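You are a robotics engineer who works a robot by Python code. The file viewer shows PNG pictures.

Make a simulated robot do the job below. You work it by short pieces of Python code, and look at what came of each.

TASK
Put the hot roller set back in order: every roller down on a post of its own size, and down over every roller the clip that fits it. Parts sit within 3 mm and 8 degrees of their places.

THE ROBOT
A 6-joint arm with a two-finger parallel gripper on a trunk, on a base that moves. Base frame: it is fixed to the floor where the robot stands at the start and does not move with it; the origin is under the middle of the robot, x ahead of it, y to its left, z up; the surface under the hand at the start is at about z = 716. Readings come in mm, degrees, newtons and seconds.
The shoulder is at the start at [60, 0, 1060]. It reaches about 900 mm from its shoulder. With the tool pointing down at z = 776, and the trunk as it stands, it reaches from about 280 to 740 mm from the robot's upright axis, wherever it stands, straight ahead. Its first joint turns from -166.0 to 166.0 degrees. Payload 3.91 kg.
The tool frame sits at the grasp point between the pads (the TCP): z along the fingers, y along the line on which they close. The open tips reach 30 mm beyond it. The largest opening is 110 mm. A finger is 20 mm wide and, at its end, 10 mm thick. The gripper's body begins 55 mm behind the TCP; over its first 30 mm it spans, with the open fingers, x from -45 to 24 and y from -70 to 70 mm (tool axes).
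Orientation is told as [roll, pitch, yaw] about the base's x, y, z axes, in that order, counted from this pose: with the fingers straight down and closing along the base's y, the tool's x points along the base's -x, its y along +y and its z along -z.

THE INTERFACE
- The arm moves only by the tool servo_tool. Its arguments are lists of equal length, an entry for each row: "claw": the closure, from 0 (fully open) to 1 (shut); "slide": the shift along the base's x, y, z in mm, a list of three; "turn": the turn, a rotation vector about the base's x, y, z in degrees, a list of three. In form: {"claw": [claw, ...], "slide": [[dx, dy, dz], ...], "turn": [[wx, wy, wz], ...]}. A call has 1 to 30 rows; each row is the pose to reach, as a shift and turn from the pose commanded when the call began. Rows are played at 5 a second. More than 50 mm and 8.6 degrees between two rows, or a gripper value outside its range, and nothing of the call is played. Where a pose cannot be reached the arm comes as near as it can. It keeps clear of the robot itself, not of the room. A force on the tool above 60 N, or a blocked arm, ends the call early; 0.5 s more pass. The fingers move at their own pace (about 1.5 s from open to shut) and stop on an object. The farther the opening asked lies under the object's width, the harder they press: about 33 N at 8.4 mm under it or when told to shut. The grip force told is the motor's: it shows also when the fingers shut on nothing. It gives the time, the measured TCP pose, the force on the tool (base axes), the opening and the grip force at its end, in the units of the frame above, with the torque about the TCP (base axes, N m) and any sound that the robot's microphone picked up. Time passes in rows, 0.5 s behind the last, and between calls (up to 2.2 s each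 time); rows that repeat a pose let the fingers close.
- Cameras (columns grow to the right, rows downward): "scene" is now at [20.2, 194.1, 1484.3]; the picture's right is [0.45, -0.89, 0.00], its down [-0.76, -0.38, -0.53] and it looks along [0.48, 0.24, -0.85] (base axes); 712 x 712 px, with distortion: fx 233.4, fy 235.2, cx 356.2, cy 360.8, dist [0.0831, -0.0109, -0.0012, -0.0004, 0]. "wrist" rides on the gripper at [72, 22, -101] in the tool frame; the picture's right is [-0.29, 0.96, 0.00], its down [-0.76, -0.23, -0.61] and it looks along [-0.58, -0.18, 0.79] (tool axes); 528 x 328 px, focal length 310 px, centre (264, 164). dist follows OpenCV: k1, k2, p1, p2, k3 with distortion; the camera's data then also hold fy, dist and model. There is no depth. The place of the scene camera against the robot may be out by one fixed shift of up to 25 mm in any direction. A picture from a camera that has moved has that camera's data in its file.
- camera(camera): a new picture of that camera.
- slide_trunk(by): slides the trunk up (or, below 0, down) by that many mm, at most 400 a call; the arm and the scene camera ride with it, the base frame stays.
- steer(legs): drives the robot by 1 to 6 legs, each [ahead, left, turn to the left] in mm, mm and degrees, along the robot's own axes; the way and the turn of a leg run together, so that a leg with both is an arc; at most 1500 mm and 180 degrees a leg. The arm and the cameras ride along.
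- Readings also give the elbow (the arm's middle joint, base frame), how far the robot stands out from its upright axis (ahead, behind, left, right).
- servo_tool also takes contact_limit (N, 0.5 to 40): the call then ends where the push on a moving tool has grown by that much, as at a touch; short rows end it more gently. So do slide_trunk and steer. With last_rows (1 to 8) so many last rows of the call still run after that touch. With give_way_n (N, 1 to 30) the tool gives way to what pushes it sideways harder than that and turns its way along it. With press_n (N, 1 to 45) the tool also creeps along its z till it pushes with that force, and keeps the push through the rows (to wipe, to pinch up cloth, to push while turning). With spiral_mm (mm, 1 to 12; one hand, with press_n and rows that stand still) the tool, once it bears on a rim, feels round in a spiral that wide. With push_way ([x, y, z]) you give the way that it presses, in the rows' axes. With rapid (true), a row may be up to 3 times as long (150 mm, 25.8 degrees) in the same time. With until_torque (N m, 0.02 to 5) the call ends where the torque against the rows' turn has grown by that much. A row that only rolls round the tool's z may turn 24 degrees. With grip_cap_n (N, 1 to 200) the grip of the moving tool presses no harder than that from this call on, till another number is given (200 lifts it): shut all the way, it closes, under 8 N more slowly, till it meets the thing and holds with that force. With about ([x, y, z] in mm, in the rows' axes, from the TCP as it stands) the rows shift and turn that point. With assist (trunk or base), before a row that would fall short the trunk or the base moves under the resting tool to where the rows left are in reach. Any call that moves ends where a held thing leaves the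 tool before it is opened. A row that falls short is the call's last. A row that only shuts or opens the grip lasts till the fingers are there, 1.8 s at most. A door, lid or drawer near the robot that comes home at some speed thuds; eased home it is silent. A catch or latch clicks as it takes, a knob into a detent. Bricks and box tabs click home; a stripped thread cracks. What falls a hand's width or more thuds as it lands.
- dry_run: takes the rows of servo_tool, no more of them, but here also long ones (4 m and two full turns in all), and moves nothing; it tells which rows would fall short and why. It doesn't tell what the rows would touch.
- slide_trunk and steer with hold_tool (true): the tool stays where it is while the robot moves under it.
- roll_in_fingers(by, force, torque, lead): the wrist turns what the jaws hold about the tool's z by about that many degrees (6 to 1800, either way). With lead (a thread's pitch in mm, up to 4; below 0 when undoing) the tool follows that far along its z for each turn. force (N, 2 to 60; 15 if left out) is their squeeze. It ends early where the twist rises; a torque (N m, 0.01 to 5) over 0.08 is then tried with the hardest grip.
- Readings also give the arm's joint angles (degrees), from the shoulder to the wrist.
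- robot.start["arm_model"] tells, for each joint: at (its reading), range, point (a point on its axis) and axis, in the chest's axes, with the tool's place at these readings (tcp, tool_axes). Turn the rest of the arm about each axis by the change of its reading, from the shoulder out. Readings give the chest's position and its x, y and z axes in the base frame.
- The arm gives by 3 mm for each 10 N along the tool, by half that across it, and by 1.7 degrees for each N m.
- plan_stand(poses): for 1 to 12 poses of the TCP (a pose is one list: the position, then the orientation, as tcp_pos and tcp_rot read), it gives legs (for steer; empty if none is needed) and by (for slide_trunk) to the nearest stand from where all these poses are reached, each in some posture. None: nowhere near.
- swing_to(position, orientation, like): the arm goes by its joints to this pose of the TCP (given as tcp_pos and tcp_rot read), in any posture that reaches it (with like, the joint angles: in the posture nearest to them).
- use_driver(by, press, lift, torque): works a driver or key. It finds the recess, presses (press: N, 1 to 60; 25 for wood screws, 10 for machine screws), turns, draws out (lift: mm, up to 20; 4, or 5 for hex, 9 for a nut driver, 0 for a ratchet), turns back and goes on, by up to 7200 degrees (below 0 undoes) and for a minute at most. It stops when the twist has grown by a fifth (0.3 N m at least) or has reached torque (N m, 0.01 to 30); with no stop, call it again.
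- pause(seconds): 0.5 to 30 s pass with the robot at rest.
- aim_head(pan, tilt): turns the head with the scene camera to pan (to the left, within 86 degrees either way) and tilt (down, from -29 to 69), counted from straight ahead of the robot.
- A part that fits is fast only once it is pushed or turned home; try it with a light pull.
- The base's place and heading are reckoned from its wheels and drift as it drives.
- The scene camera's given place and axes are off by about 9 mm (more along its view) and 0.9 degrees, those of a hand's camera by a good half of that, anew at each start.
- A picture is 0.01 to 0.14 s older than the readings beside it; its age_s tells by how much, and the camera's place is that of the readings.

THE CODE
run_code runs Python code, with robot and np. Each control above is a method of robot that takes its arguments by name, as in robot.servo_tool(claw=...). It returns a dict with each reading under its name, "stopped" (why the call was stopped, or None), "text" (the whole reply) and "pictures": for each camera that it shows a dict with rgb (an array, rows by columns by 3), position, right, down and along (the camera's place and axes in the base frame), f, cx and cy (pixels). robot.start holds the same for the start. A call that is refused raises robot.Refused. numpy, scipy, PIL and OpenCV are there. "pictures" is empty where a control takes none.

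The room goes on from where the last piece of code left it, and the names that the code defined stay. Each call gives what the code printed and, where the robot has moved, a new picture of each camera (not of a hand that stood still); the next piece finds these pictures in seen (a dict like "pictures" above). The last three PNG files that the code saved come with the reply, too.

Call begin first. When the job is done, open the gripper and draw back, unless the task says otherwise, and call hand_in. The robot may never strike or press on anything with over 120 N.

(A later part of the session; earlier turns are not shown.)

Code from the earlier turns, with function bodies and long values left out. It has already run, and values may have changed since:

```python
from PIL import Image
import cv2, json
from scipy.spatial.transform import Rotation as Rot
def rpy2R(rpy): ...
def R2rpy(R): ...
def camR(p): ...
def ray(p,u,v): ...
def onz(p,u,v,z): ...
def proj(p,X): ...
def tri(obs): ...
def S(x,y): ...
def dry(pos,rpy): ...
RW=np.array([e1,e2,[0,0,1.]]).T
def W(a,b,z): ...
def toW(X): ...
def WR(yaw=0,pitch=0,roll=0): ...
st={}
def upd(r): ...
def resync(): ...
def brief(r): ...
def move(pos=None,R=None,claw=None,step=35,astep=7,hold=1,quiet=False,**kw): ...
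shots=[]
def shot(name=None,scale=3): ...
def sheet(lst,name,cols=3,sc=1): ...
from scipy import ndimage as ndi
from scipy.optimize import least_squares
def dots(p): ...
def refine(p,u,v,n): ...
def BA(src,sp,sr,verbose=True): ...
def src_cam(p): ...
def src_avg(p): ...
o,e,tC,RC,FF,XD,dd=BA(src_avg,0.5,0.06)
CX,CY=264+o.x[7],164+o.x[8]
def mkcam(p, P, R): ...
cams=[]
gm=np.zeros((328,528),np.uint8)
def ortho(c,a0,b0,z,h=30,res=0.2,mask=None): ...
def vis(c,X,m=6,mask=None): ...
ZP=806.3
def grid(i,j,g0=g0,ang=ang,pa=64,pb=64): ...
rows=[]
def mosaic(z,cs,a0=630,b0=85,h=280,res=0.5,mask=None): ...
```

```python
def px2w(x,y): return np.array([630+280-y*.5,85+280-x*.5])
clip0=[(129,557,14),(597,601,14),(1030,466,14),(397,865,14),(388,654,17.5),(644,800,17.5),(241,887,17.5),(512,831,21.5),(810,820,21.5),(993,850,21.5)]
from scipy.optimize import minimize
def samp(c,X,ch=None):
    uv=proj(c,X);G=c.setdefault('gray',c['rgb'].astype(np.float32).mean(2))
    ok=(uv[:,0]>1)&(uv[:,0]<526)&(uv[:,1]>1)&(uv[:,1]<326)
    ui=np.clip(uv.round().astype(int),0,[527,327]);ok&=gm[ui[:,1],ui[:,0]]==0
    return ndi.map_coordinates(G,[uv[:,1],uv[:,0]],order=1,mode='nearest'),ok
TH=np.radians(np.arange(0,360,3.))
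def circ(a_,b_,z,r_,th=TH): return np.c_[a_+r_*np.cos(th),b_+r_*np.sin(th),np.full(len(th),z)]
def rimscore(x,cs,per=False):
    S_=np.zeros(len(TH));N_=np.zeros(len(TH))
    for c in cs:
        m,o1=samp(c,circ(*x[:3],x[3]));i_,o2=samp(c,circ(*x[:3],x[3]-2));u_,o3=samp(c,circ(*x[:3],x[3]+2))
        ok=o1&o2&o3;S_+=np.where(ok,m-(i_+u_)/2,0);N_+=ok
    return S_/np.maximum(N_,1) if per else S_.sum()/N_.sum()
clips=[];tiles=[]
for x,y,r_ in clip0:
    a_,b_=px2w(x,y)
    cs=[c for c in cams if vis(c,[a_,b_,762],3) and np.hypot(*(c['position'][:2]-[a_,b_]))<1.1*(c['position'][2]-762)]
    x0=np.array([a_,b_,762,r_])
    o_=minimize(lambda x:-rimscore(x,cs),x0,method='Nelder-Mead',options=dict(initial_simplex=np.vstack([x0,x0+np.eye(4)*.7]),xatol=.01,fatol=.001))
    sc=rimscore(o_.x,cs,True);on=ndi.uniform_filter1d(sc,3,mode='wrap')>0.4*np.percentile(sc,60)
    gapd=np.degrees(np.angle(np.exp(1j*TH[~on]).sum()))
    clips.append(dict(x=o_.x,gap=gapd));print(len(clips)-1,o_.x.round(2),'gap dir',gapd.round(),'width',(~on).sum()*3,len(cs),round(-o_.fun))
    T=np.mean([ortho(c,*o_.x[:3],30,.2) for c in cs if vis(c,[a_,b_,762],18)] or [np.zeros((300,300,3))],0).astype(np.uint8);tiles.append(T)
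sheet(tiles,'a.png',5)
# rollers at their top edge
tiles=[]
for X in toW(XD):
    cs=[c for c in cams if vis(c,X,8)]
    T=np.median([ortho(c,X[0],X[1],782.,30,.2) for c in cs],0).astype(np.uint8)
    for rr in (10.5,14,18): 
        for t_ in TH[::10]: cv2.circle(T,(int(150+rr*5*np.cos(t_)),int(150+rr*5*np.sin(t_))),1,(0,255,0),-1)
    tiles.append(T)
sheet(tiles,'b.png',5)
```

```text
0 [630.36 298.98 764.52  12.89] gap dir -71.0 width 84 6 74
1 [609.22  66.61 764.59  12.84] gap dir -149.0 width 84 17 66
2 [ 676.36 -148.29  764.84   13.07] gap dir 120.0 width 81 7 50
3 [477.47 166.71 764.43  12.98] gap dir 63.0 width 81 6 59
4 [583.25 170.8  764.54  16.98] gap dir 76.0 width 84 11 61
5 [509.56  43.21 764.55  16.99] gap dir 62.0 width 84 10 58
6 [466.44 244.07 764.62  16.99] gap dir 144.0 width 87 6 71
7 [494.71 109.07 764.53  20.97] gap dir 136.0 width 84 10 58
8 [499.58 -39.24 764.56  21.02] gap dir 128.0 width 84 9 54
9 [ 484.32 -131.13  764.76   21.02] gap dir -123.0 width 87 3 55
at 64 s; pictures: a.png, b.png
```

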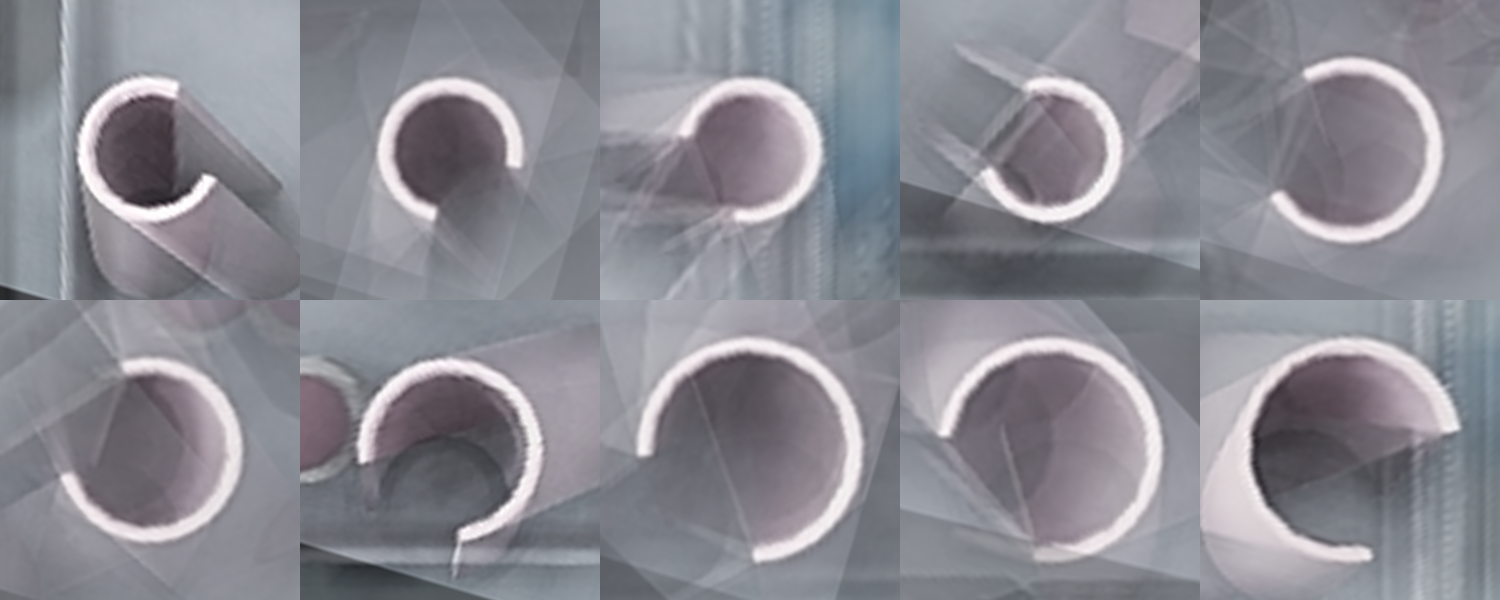

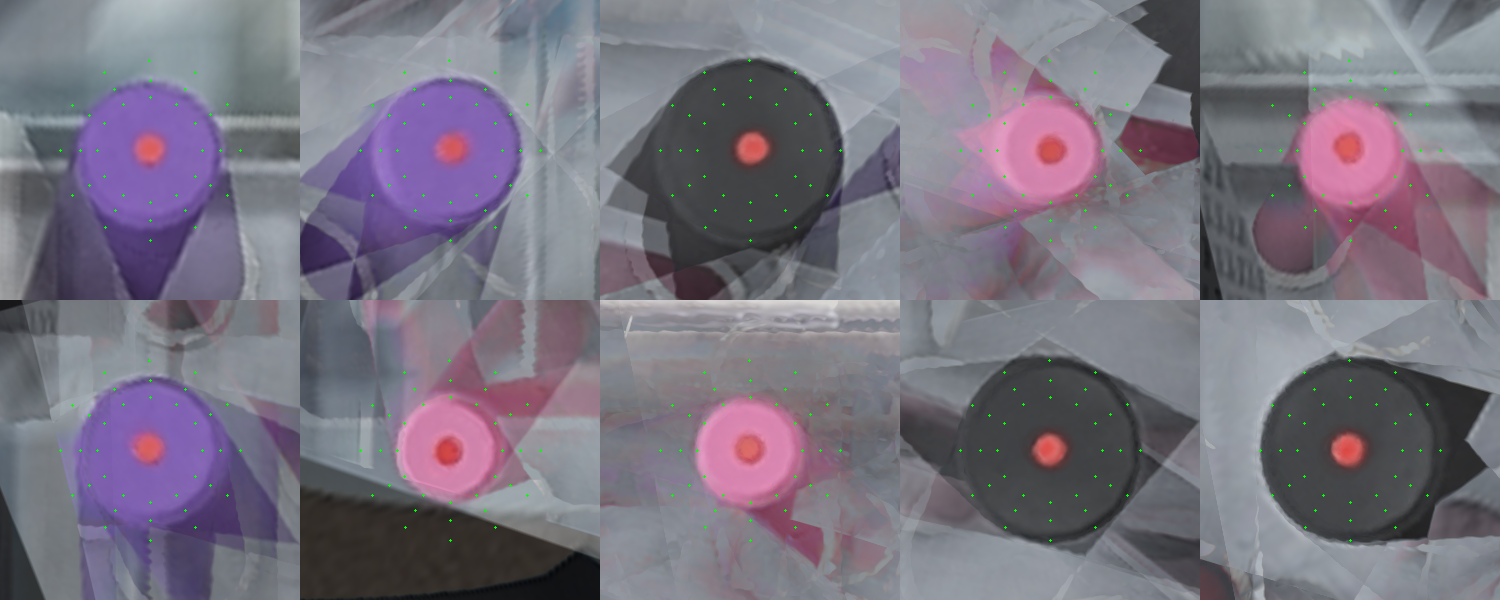

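```python
toolcam=dict(position=tC,**dict(zip(('right','down','along'),RC.T)),f=FF,cx=CX,cy=CY)
def big(p,sc=3): return cv2.resize(p['rgb'],None,fx=sc,fy=sc,interpolation=cv2.INTER_CUBIC)
def poly(I,c,X,col=(0,255,0),sc=3,closed=False):
    uv=(proj(c,X)+.5)*sc-.5;cv2.polylines(I,[(uv*16).astype(np.int32)],closed,col,1,cv2.LINE_AA,4)
move(W(690,75,900),WR(0,0))
T=[]
for cl_ in (0,0.55,0.8):
    r=move(claw=cl_,hold=8);p=shot();g=r['finger_gap']/2;I=big(p)
    for sg in (1,-1):
        poly(I,toolcam,[[10,sg*g,-30],[10,sg*g,30],[-10,sg*g,30],[-10,sg*g,-30]])
        poly(I,toolcam,[[10,sg*g,30],[10,sg*(g+10),30],[10,sg*(g+10),-30]],(255,0,0))
        for z in range(-30,31,10): poly(I,toolcam,[[10,sg*(g+10),z],[10,sg*(g+15),z]],(255,255,0))
    T.append(I[100:820])
Image.fromarray(T[0]).save('a.png');Image.fromarray(T[1]).save('b.png');Image.fromarray(T[2]).save('c.png')
```

```text
t 65.2 W [689.4  74.3 901.6] rpy [ 0.2  0.  -0.1] F [-0.6  0.2 -0.1] T [-0.    0.02 -0.01] gap 110.0 gf 0.1 stop None {}
t 67.0 W [689.8  74.4 901.2] rpy [ 0.2 -0.1 -0.1] F [-0.4 -0.   0. ] T [0.01 0.02 0.01] gap 110.0 gf 0.1 stop None {}
t 70.2 W [689.7  74.2 901.2] rpy [ 0.1  0.1 -0.1] F [-0.5 -0.9 -0.3] T [-0.01  0.   -0.01] gap 49.6 gf 0.1 stop None {}
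t 72.6 W [689.8  74.7 901.3] rpy [ 0.1 -0.1 -0.1] F [ 0.5  0.3 -0.2] T [ 0.01  0.02 -0.01] gap 21.7 gf 0.1 stop None {}
at 73 s; pictures: scene, wrist, a.png, b.png, c.png
```

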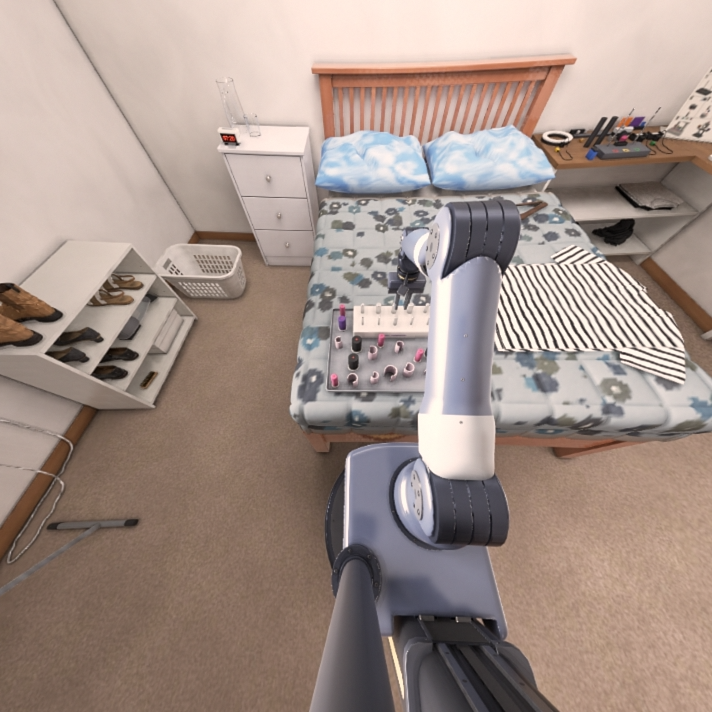

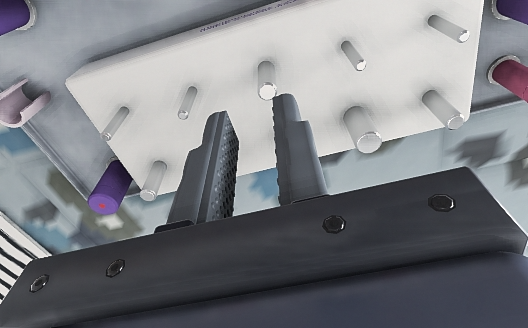

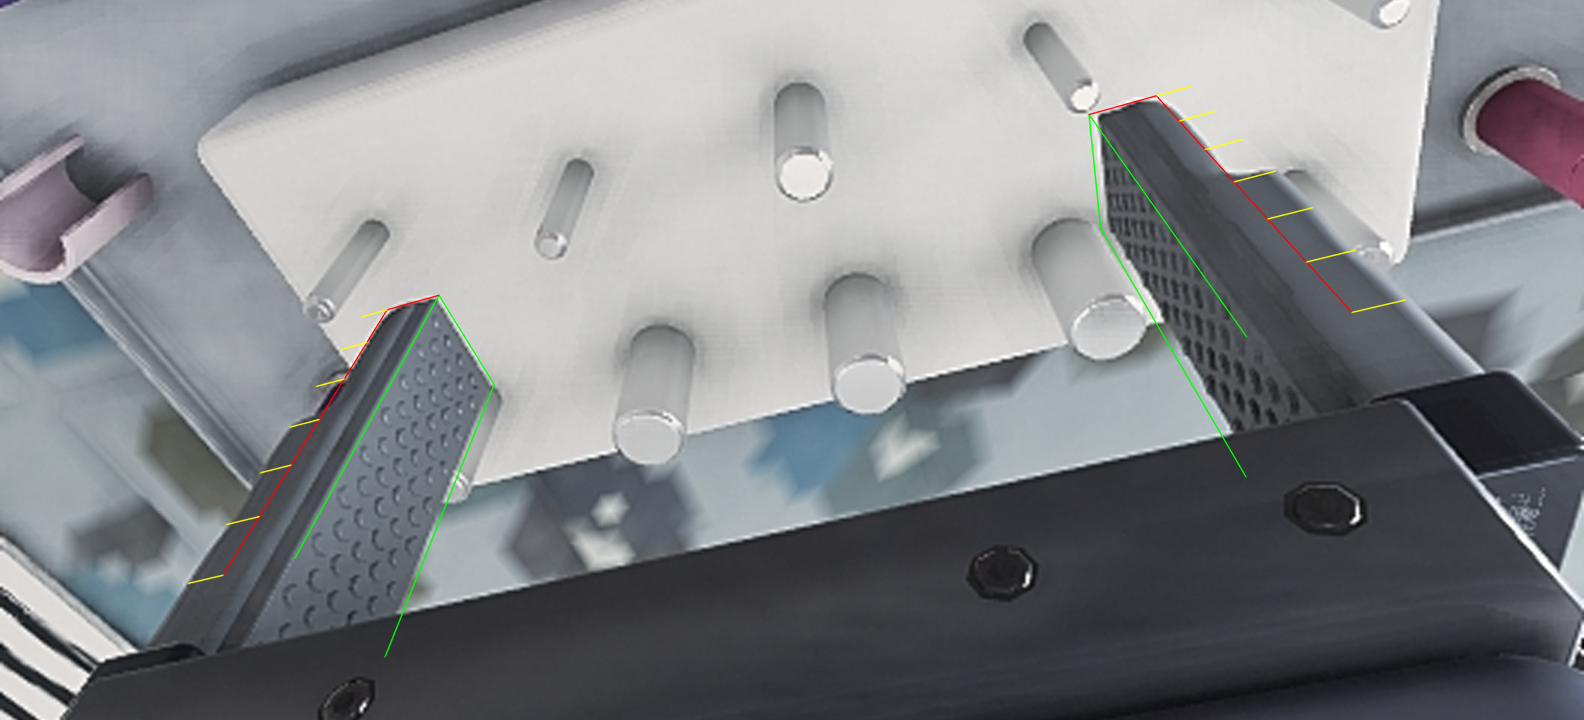

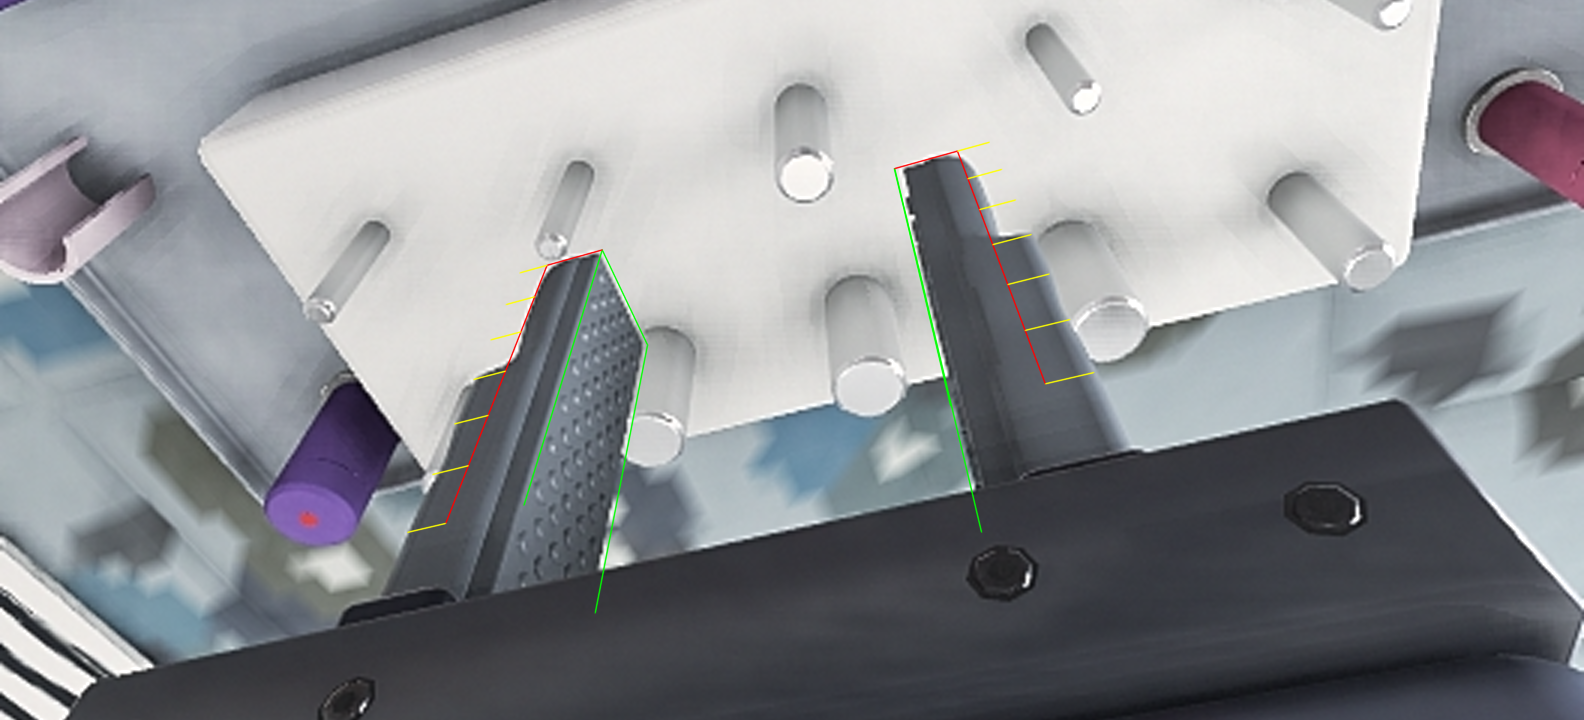

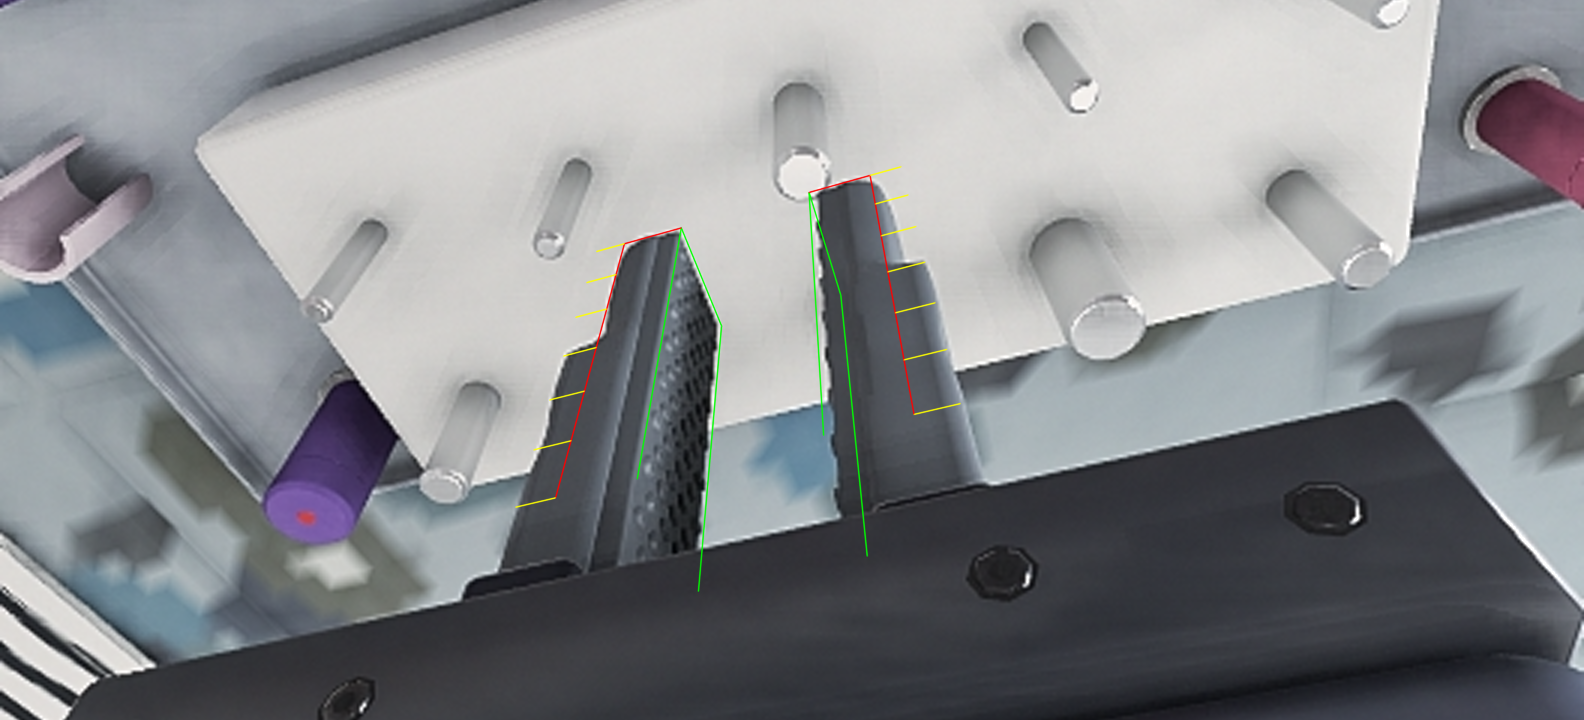

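```python
PSZ={(1,2):1,(1,1):2,(1,0):2,(1,-1):2,(1,-2):1,(0,2):0,(0,1):0,(0,0):1,(0,-1):0,(0,-2):0}
RR_=[11,15,19]
def sil(C,P,r_):
    d=P[:2]-C[:2];L=np.linalg.norm(d);u=d/L;n=np.array([-u[1],u[0]]);s_=r_/L;c_=np.sqrt(max(1-s_*s_,1e-6))
    return [P[:2]+r_*(sg*c_*n-s_*u) for sg in (1,-1)]
def hitcyl(C,X,cyl):
    # does segment C->X pass through the upright cylinder (a,b,r,z1,z2)
    a_,b_,r_,z1,z2=cyl;D=X-C;t1=(z2-C[2])/D[:,2];t2=(z1-C[2])/D[:,2];lo=np.clip(np.minimum(t1,t2),0,1);hi=np.clip(np.maximum(t1,t2),0,1)
    t=np.clip(((np.array([a_,b_])-C[:2])@D[:,:2].T)/(D[:,:2]**2).sum(1),lo,hi)
    return (np.linalg.norm(C[:2]+t[:,None]*D[:,:2]-[a_,b_],axis=1)<r_)&(hi>lo)
def edgefind(c,uv,nrm,sign,rng=3,mask=None,thr=6,G=None):
    if G is None: G=c.setdefault('gray',c['rgb'].astype(np.float32).mean(2))
    s_=np.arange(-rng,rng+.01,.25);tg=np.c_[-nrm[:,1],nrm[:,0]]
    pr=0
    for k in (-1,0,1):
        Q=uv[:,None]+s_[None,:,None]*nrm[:,None]+k*tg[:,None]
        pr=pr+ndi.map_coordinates(G,[Q[...,1],Q[...,0]],order=1,mode='nearest')/3
    g=ndi.gaussian_filter1d(pr,2,axis=1,order=1,mode='nearest')*4
    g=np.abs(g) if sign==0 else g*sign
    i=np.clip(g.argmax(1),1,len(s_)-2);n=np.arange(len(i));y0,y1,y2=g[n,i-1],g[n,i],g[n,i+1]
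    off=s_[i]+.25*np.clip(.5*(y0-y2)/np.minimum(y0-2*y1+y2,-1e-6),-1,1)
    ok=(y1>thr)&(np.abs(off)<rng-.5)&(uv[:,0]>4)&(uv[:,0]<523)&(uv[:,1]>4)&(uv[:,1]<323)
    if mask is not None:
        ui=np.clip(uv.round().astype(int),0,[527,327]);ok&=mask[ui[:,1],ui[:,0]]==0
    return uv+off[:,None]*nrm,ok
case=dict(g0=np.array([705.0,78.9]),ang=np.radians(-0.27),z0=762.,z1=807.,r=[4,7,10.5],p=64.)
def post(ij,cs=None):
    cs=cs or case;return grid(*ij,cs['g0'],cs['ang'],cs['p'],cs['p'])
placed={}
def postedges(c,mask,rng=2.5):
    out=[];C=c['position']
    occ=[(*post(k),(RR_[PSZ[k]]+placed[k]*3.5-3.5+1.5 if k in placed else case['r'][PSZ[k]]+1.5),case['z0'],(828 if k in placed else 809)) for k in PSZ]
    for n_,k in enumerate(PSZ):
        if k in placed: continue
        P=post(k)
        if np.linalg.norm(P-C[:2])<40 or (np.r_[P,790]-C)@c['along']<30: continue
        zs=np.arange(772,803,3.)
        for q in sil(C,P,case['r'][PSZ[k]]):
            X=np.c_[np.tile(q,(len(zs),1)),zs];uv=proj(c,X);t=uv[-1]-uv[0];t/=np.linalg.norm(t);n=np.array([-t[1],t[0]])
            if n@(uv[0]-proj(c,np.r_[P,zs[0]])[0])<0:n=-n
            e,ok=edgefind(c,uv,np.tile(n,(len(zs),1)),1,rng,mask)
            for m_,cy in enumerate(occ):
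                if m_!=n_: ok&=~hitcyl(C,X,cy)
            D=X-C;B=C+D*((case['z0']-C[2])/D[:,2])[:,None]-np.r_[case['g0'],0]
            ok&=(B[:,0]>-33)&(B[:,0]<96)&(np.abs(B[:,1])<160)
            if ok.sum()>=3: out+=[(k,ray(c,*x)) for x in e[ok]]
    return out
def linedist(C,d,P):
    d2=d[:,:2]/np.linalg.norm(d[:,:2],axis=1,keepdims=True);v=P-C[...,:2];return np.abs(d2[:,0]*v[:,1]-d2[:,1]*v[:,0])
gmd=cv2.dilate(gm,np.ones((7,7),np.uint8))
for it in range(3):
    E=[(c['position'],k,d) for c in cams for k,d in postedges(c,gmd)]
    C_=np.array([e[0] for e in E]);IJ=np.array([e[1] for e in E]);D_=np.array([e[2] for e in E]);SZ=np.array([PSZ[e[1]] for e in E])
    def f(x):
        ca,sa=np.cos(x[2]),np.sin(x[2]);P=x[:2]+x[3]*np.c_[IJ[:,0]*ca-IJ[:,1]*sa,IJ[:,0]*sa+IJ[:,1]*ca]
        return linedist(C_,D_,P)-x[4:7][SZ]
    o_=least_squares(f,np.r_[case['g0'],case['ang'],case['p'],case['r']],loss='cauchy',f_scale=.25)
    x=o_.x;case.update(g0=x[:2],ang=x[2],p=x[3],r=list(x[4:7]));print(len(E),x.round(3),np.degrees(x[2]),np.median(abs(o_.fun)))
# case top height by sharpness of stacked views
T=[]
for z in (758,760,762,764,766):
    L=[]
    for k in [(0,0),(1,0),(0,1)]:
        P=post(k);cs=[c for c in cams if vis(c,[*P,z],10)]
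        L.append(np.clip((np.mean([ortho(c,*P,z,15,.1) for c in cs],0)-110)*2,0,255).astype(np.uint8))
    T.append(np.vstack(L))
Image.fromarray(np.hstack(T)).save('a.png')
```

```text
1907 [ 7.04738e+02  7.83920e+01 -4.00000e-03  6.40050e+01  3.84500e+00
  6.85100e+00  1.02550e+01] -0.23480525747050066 0.12499058929197204
1913 [ 7.04739e+02  7.83880e+01 -4.00000e-03  6.40070e+01  3.84200e+00
  6.84500e+00  1.02510e+01] -0.23367065875178042 0.12738952262311143
1913 [ 7.04739e+02  7.83880e+01 -4.00000e-03  6.40070e+01  3.84200e+00
  6.84500e+00  1.02510e+01] -0.2336684548564423 0.12726520020360566
at 73 s; pictures: a.png
```

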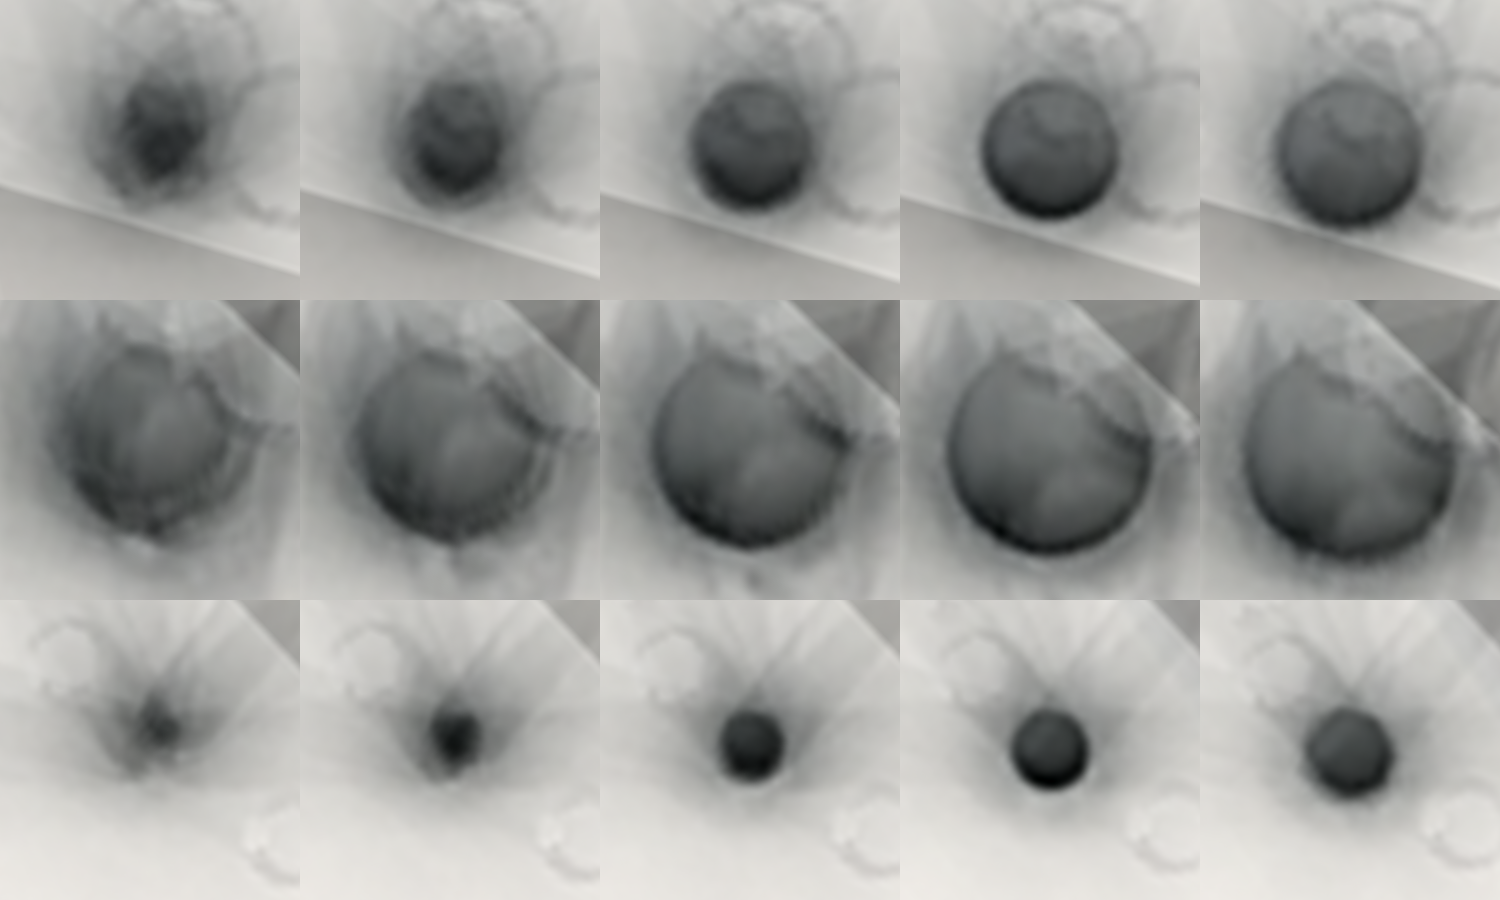

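```python
case['z0']=764.3;case['z1']=807.3
XW=toW(XD)
rol={i:dict(p=XW[i,:2].copy(),s=sz) for i,sz in enumerate([1,1,2,0,0,1,0,0,2,2])}
for i,c in enumerate(clips): c['s']=[0,0,0,0,1,1,1,2,2,2][i]
clp={i:c for i,c in enumerate(clips)}
def fingerpts(P,yaw,gap,th=11.5):
    y=np.radians(yaw);ex=np.array([np.cos(y),np.sin(y)]);ey=np.array([-np.sin(y),np.cos(y)])
    return np.array([P+ex*u+ey*sg*(gap/2+v) for sg in(1,-1) for u in np.linspace(-10,10,11) for v in np.linspace(0,th,5)])
def clearance(P,yaw,gap,skip=None):
    Q=fingerpts(P,yaw,gap);m=[]
    for i,r_ in rol.items():
        if skip!=('r',i): m.append(np.linalg.norm(Q-r_['p'],axis=1).min()-RR_[r_['s']])
    for i,c in clp.items():
        if skip!=('c',i): m.append(np.linalg.norm(Q-c['x'][:2],axis=1).min()-RR_[c['s']]-3.5)
    D=np.maximum(np.abs(Q-[736.7,78.3])-[70,165],0);m.append(np.linalg.norm(D,axis=1).min())
    return min(m)
def dryW(pos,R):
    d=W(*pos)-st['cpos']; w=Rot.from_matrix(R@st['cR'].T).as_rotvec(degrees=True)
    return robot.dry_run(claw=[st['claw']],slide=[d.tolist()],turn=[w.tolist()])['text']
yaws=range(-90,90,15)
print('      ',list(yaws))
for i,r_ in rol.items():
    print(i,r_['p'].round(),r_['s'],[int(clearance(r_['p'],y,2*RR_[r_['s']]+12,('r',i))) for y in yaws],dryW([*r_['p'],785],WR(0))[:130])
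for i,c in clp.items():
    y0=(c['gap']+90)%180-90
    print('clip',i,c['x'][:2].round(),y0.round(),[int(clearance(c['x'][:2],y0+d,2*RR_[c['s']]+7+12,('c',i))) for d in(-20,0,20)],dryW([*c['x'][:2],770],WR(y0))[:130])
```

```text
[-90, -75, -60, -45, -30, -15, 0, 15, 30, 45, 60, 75]
0 [ 786. -118.] 1 [21, 14, 6, 1, 0, 0, 0, 0, 0, 1, 6, 13] would fall short: row 1 (row 1: joint 3 at its end (1 is at the shoulder); short by 7.0 mm and 0.0 degrees; the last pose is in re
1 [ 608. -112.] 1 [29, 30, 30, 26, 18, 12, 10, 11, 10, 11, 16, 24] every row is in reach
2 [590. -51.] 2 [28, 31, 35, 30, 21, 13, 8, 6, 7, 6, 11, 20] every row is in reach
3 [566.  -2.] 0 [20, 23, 25, 23, 17, 10, 6, 6, 7, 6, 8, 13] every row is in reach
4 [786. 290.] 0 [22, 20, 21, 19, 17, 16, 18, 16, 17, 19, 21, 20] would fall short: row 1 (row 1: joint 3 at its end (1 is at the shoulder); short by 12.0 mm and 0.0 degrees; no clear posture reac
5 [720. 288.] 1 [22, 20, 20, 15, 12, 11, 12, 11, 12, 15, 20, 20] every row is in reach
6 [463. 306.] 0 [35, 32, 26, 20, 15, 13, 15, 13, 13, 17, 23, 30] every row is in reach
7 [634. 135.] 0 [3, 2, 2, 5, 9, 15, 22, 15, 9, 5, 2, 2] every row is in reach
8 [618. 230.] 2 [12, 11, 12, 11, 13, 11, 14, 19, 22, 16, 12, 11] every row is in reach
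9 [538. 242.] 2 [16, 15, 18, 25, 34, 37, 30, 27, 28, 23, 17, 15] every row is in reach
clip 0 [630. 299.] -71.0 [40, 32, 22] every row is in reach
clip 1 [609.  67.] 31.0 [30, 32, 26] every row is in reach
clip 2 [ 676. -148.] -60.0 [32, 36, 30] every row is in reach
clip 3 [477. 167.] 63.0 [5, 12, 22] every row is in reach
clip 4 [583. 171.] 76.0 [15, 14, 22] every row is in reach
clip 5 [510.  43.] 62.0 [9, 19, 25] every row is in reach
clip 6 [466. 244.] -36.0 [20, 20, 13] every row is in reach
clip 7 [495. 109.] -44.0 [38, 27, 14] every row is in reach
clip 8 [500. -39.] -52.0 [23, 24, 24] every row is in reach
clip 9 [ 484. -131.] 57.0 [39, 52, 63] every row is in reach
at 73 s; pictures: scene, wrist
```

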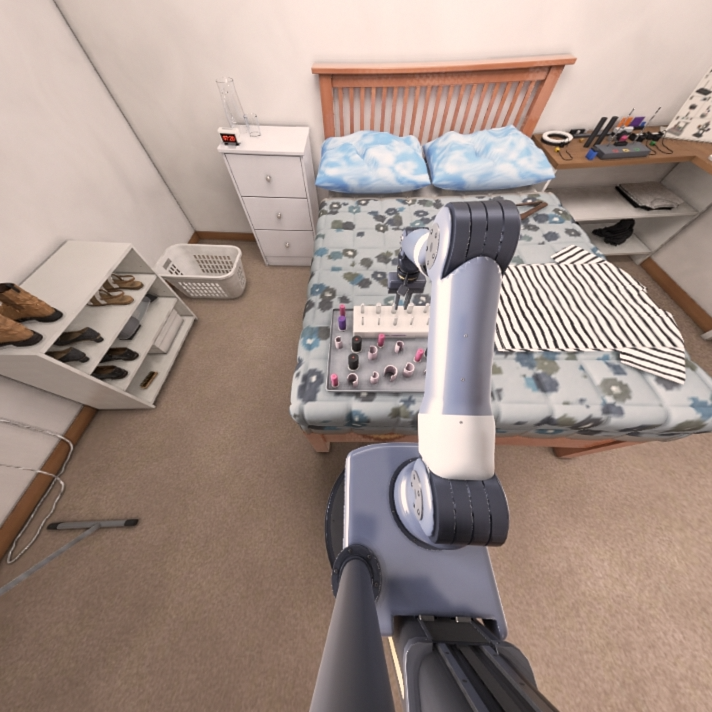

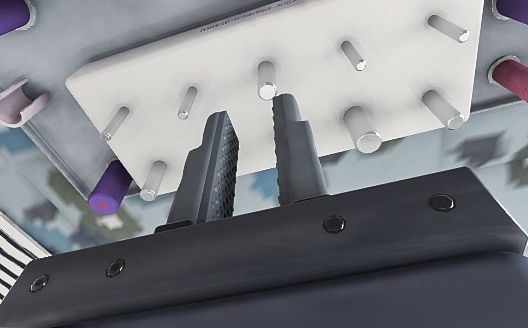

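```python
ZR=782.8
def handmask(gap,extra=None):
    m=np.zeros((328,528),np.uint8)
    cv2.fillPoly(m,[np.array([(0,310),(28,252),(470,160),(528,165),(528,328),(0,328)])],1)
    g=gap/2
    for sg in(1,-1):
        for (z1,z2,th,w) in((0,30.5,11.5,10.5),(-45,1,16,11),(-56,-44,18,14)):
            X=np.array([[x,sg*y,z] for x in(-w,w) for y in(g-.5,g+th) for z in(z1,z2)])
            cv2.fillConvexPoly(m,cv2.convexHull(proj(toolcam,X).round().astype(np.int32)),1)
    if extra is not None: cv2.fillConvexPoly(m,cv2.convexHull(proj(toolcam,extra).round().astype(np.int32)),1)
    return cv2.dilate(m,np.ones((5,5),np.uint8))
def look():
    p=shot();c=mkcam(p,*src_avg(p));c['gap']=st['gap'];c['cmd']=toW(st['cpos']);return c
def finddot(c,X,tol=9):
    uv=proj(c,X)[0];best=None
    for u,v,n in c.setdefault('dots',dots2(c)):
        d=np.hypot(u-uv[0],v-uv[1])
        if d<tol and (best is None or d<best[0]): best=(d,u,v,n)
    return None if best is None else refine(c,*best[1:])
def dots2(p):
    I=p['rgb'].astype(float);R_,G,B=I[...,0],I[...,1],I[...,2]
    m=(R_>70)&(R_-G>0.36*R_)&(B-G<0.22*(R_-G))&(G-B<25)
    l,n=ndi.label(m);out=[]
    for i,sl in enumerate(ndi.find_objects(l)):
        yy,xx=np.nonzero(l[sl]==i+1);yy=yy+sl[0].start;xx=xx+sl[1].start
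        if 8<=len(yy)<350 and yy.min()>0 and xx.min()>0 and xx.max()<527 and np.ptp(xx)<24 and np.ptp(yy)<24: out.append((xx.mean(),yy.mean(),len(yy)))
    return out
def intool(c,X): return (np.asarray(X)-c['tcp'])@c['Rt']
def gapclaw(g): return 1-g/110
def mv(a_,b_,z_,R=None,**kw): return move(W(a_,b_,z_),R,**kw)
def nudge(d,**kw): return move(st['cpos']+RW@np.array(d,float),**kw)
def dotoff(c,i,z=None):
    z=ZR if z is None else z
    uv=finddot(c,[*rol[i]['p'],z],12)
    if uv is None: return None
    return onz(c,*uv,z)
i=9;P=rol[i]['p']
mv(*P,880,WR(-15),claw=gapclaw(38+14))
mv(*P,825,hold=2);c=look();X=dotoff(c,i);print('seen',X.round(2),'model',P.round(2),'tcp',c['tcp'].round(2),'cmd',c['cmd'].round(2))
nudge([*(X-c['tcp'])[:2],0],quiet=True)
nudge([0,0,786-c['tcp'][2]],step=10,contact_limit=5,hold=2)
c=look();X=dotoff(c,i);print('seen',X.round(2),'tcp',c['tcp'].round(2),'cmd',c['cmd'].round(2),'in tool',intool(c,X).round(2))
Image.fromarray(big(c)).save('a.png')
```

```text
t 74.4 W [534.7 240.4 877.5] rpy [ -0.1  -0.4 -15.3] F [-0.1 -0.  -0.8] T [-0.    0.01 -0.02] gap 51.8 gf 0.0 stop None {}
t 75.4 W [536.1 240.3 823.6] rpy [  0.   -0.4 -15.2] F [ 0.4  0.7 -0.6] T [-0.02 -0.02  0.01] gap 51.8 gf 0.1 stop None {}
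seen [538.07 242.23 782.8 ] model [538.26 241.76] tcp [536.28 240.74 823.22] cmd [538.26 241.76 825.  ]
t 78.1 W [538.  243.1 786.3] rpy [  0.   -0.4 -15.2] F [-0.1  0.8 -0.4] T [ 0.   -0.01  0.03] gap 51.8 gf 0.0 stop None {}
seen [537.24 241.73 782.8 ] tcp [537.85 242.96 786.18] cmd [540.05 243.25 787.78] in tool [ 0.28 -1.35  3.38]
at 78 s; pictures: scene, wrist, a.png
```

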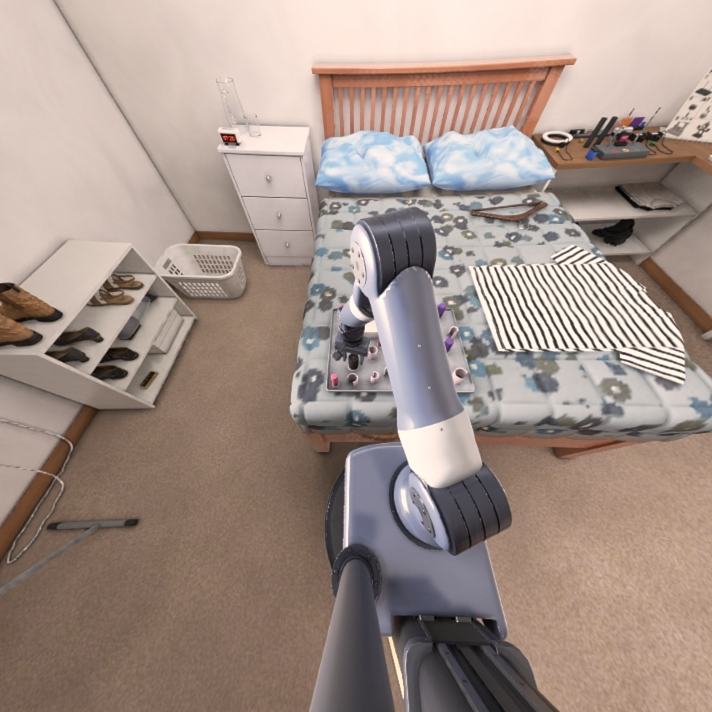

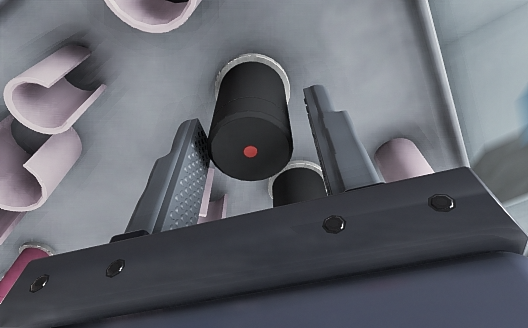

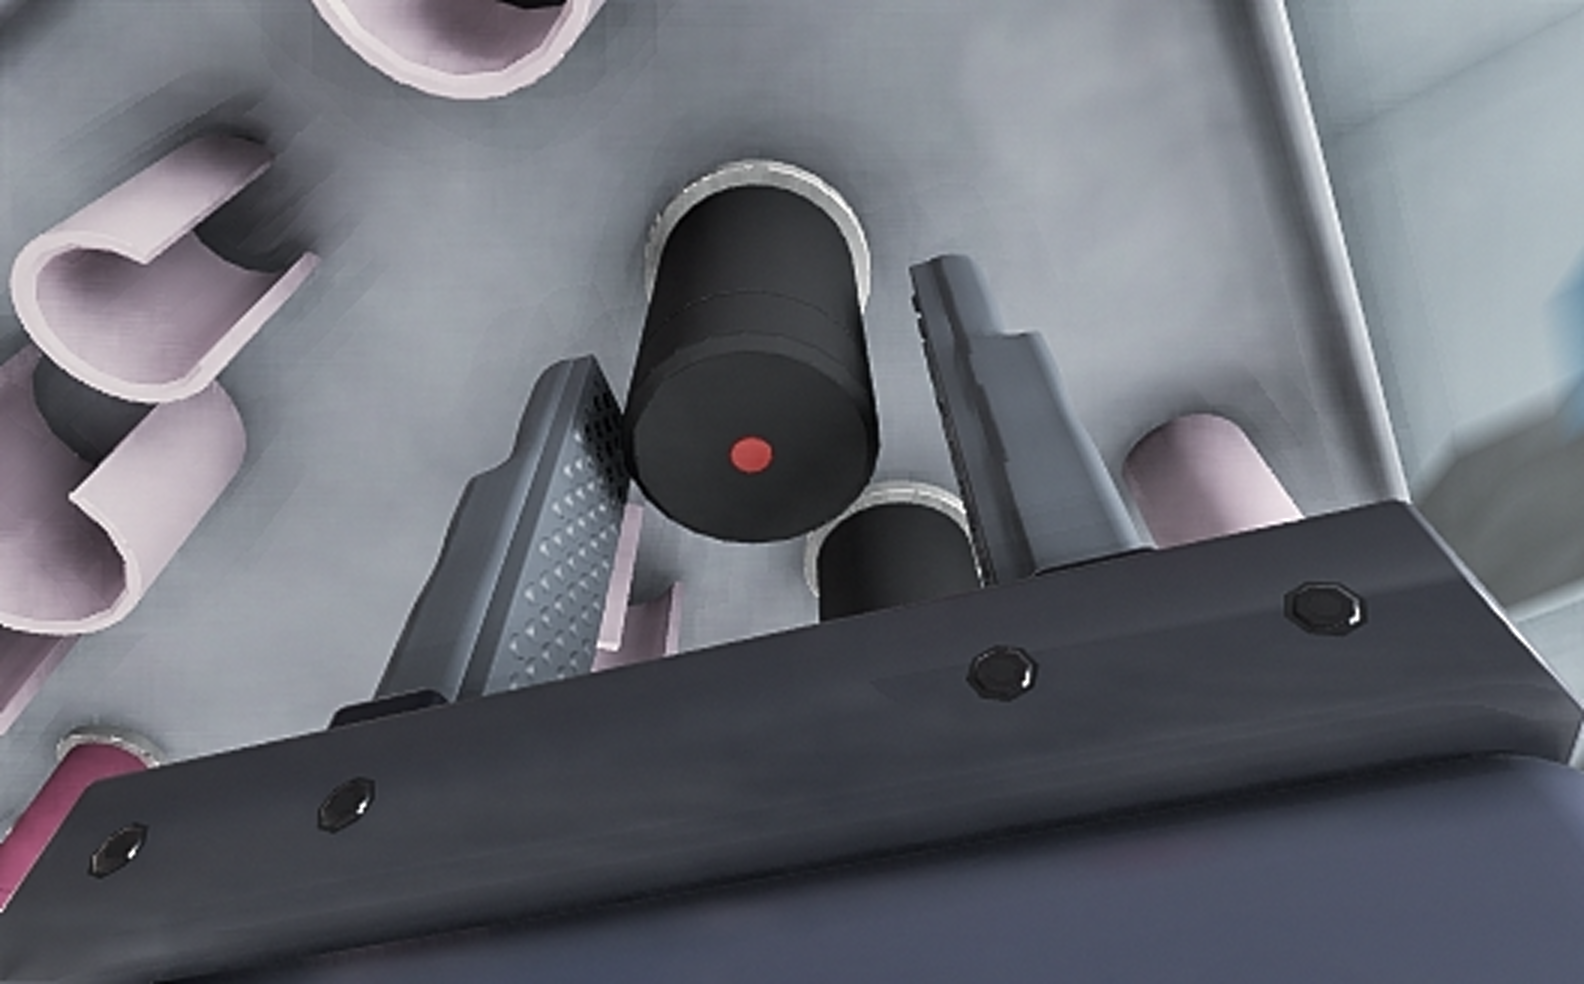

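```python
def rotfix(c,Rdes,gain=0.8):
    w=Rot.from_matrix((RW.T@Rdes)@c['Rt'].T).as_rotvec(degrees=True);w[2]=0
    if np.linalg.norm(w)<0.2: return st['cR']
    return Rot.from_rotvec(RW@w*gain,degrees=True).as_matrix()@st['cR']
def align(getX,Rdes,tol=0.35,n=4,off=(0,0,0),c=None):
    for k in range(n+1):
        c=look();X=getX(c);d=(X-(c['tcp']+c['Rt']@np.array(off,float)))[:2]
        print('  align',d.round(2),'tool',intool(c,X).round(2),'tcp',c['tcp'].round(1))
        if np.linalg.norm(d)<tol or k==n: return c
        assert np.linalg.norm(d)<5
        nudge([*d,0],R=rotfix(c,Rdes),quiet=True,hold=2)
c=align(lambda c:dotoff(c,i),WR(-15))
r=move(claw=1,hold=8,grip_cap_n=15)
c=look();print(intool(c,dotoff(c,i)).round(2))
r=nudge([0,0,15],step=5,contact_limit=8)
r=nudge([0,0,60],step=25,hold=3)
c=look();Image.fromarray(big(c)).save('a.png');print(dots2(c))
```

```text
align [-0.6  -1.23] tool [ 0.28 -1.35  3.38] tcp [537.8 243.  786.2]
  align [-1.22  0.96] tool [1.42 0.6  3.37] tcp [539.  240.9 786.2]
  align [ 0.91 -0.4 ] tool [-0.99 -0.15  3.06] tcp [538.  241.7 785.9]
  align [0.53 0.08] tool [-0.5   0.2   3.61] tcp [537.7 240.9 786.4]
  align [-0.02  0.14] tool [0.08 0.15 3.88] tcp [537.6 241.4 786.7]
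t 83.7 W [539.2 241.  787.5] rpy [ -0.3  -0.4 -15.2] F [0.2 0.8 2.5] T [ 0.07 -0.07 -0.02] gap 37.5 gf 12.6 stop None {}
[0.03 0.19 3.94]
t 85.0 W [539.4 242.2 803.2] rpy [ -0.6  -0.2 -15.2] F [-0.2  0.4 -0.3] T [-0.01  0.06  0.  ] gap 37.5 gf 12.8 stop None {}
t 86.3 W [538.3 241.3 862.6] rpy [ -0.6  -0.2 -15.2] F [-0.3  0.  -0.7] T [-0.02  0.01  0.01] gap 37.5 gf 13.3 stop None {}
[(np.float64(253.49264705882354), np.float64(149.75735294117646), 136), (np.float64(297.78125), np.float64(169.78125), 32), (np.float64(51.888888888888886), np.float64(235.38888888888889), 18)]
at 86 s; pictures: scene, wrist, a.png
```

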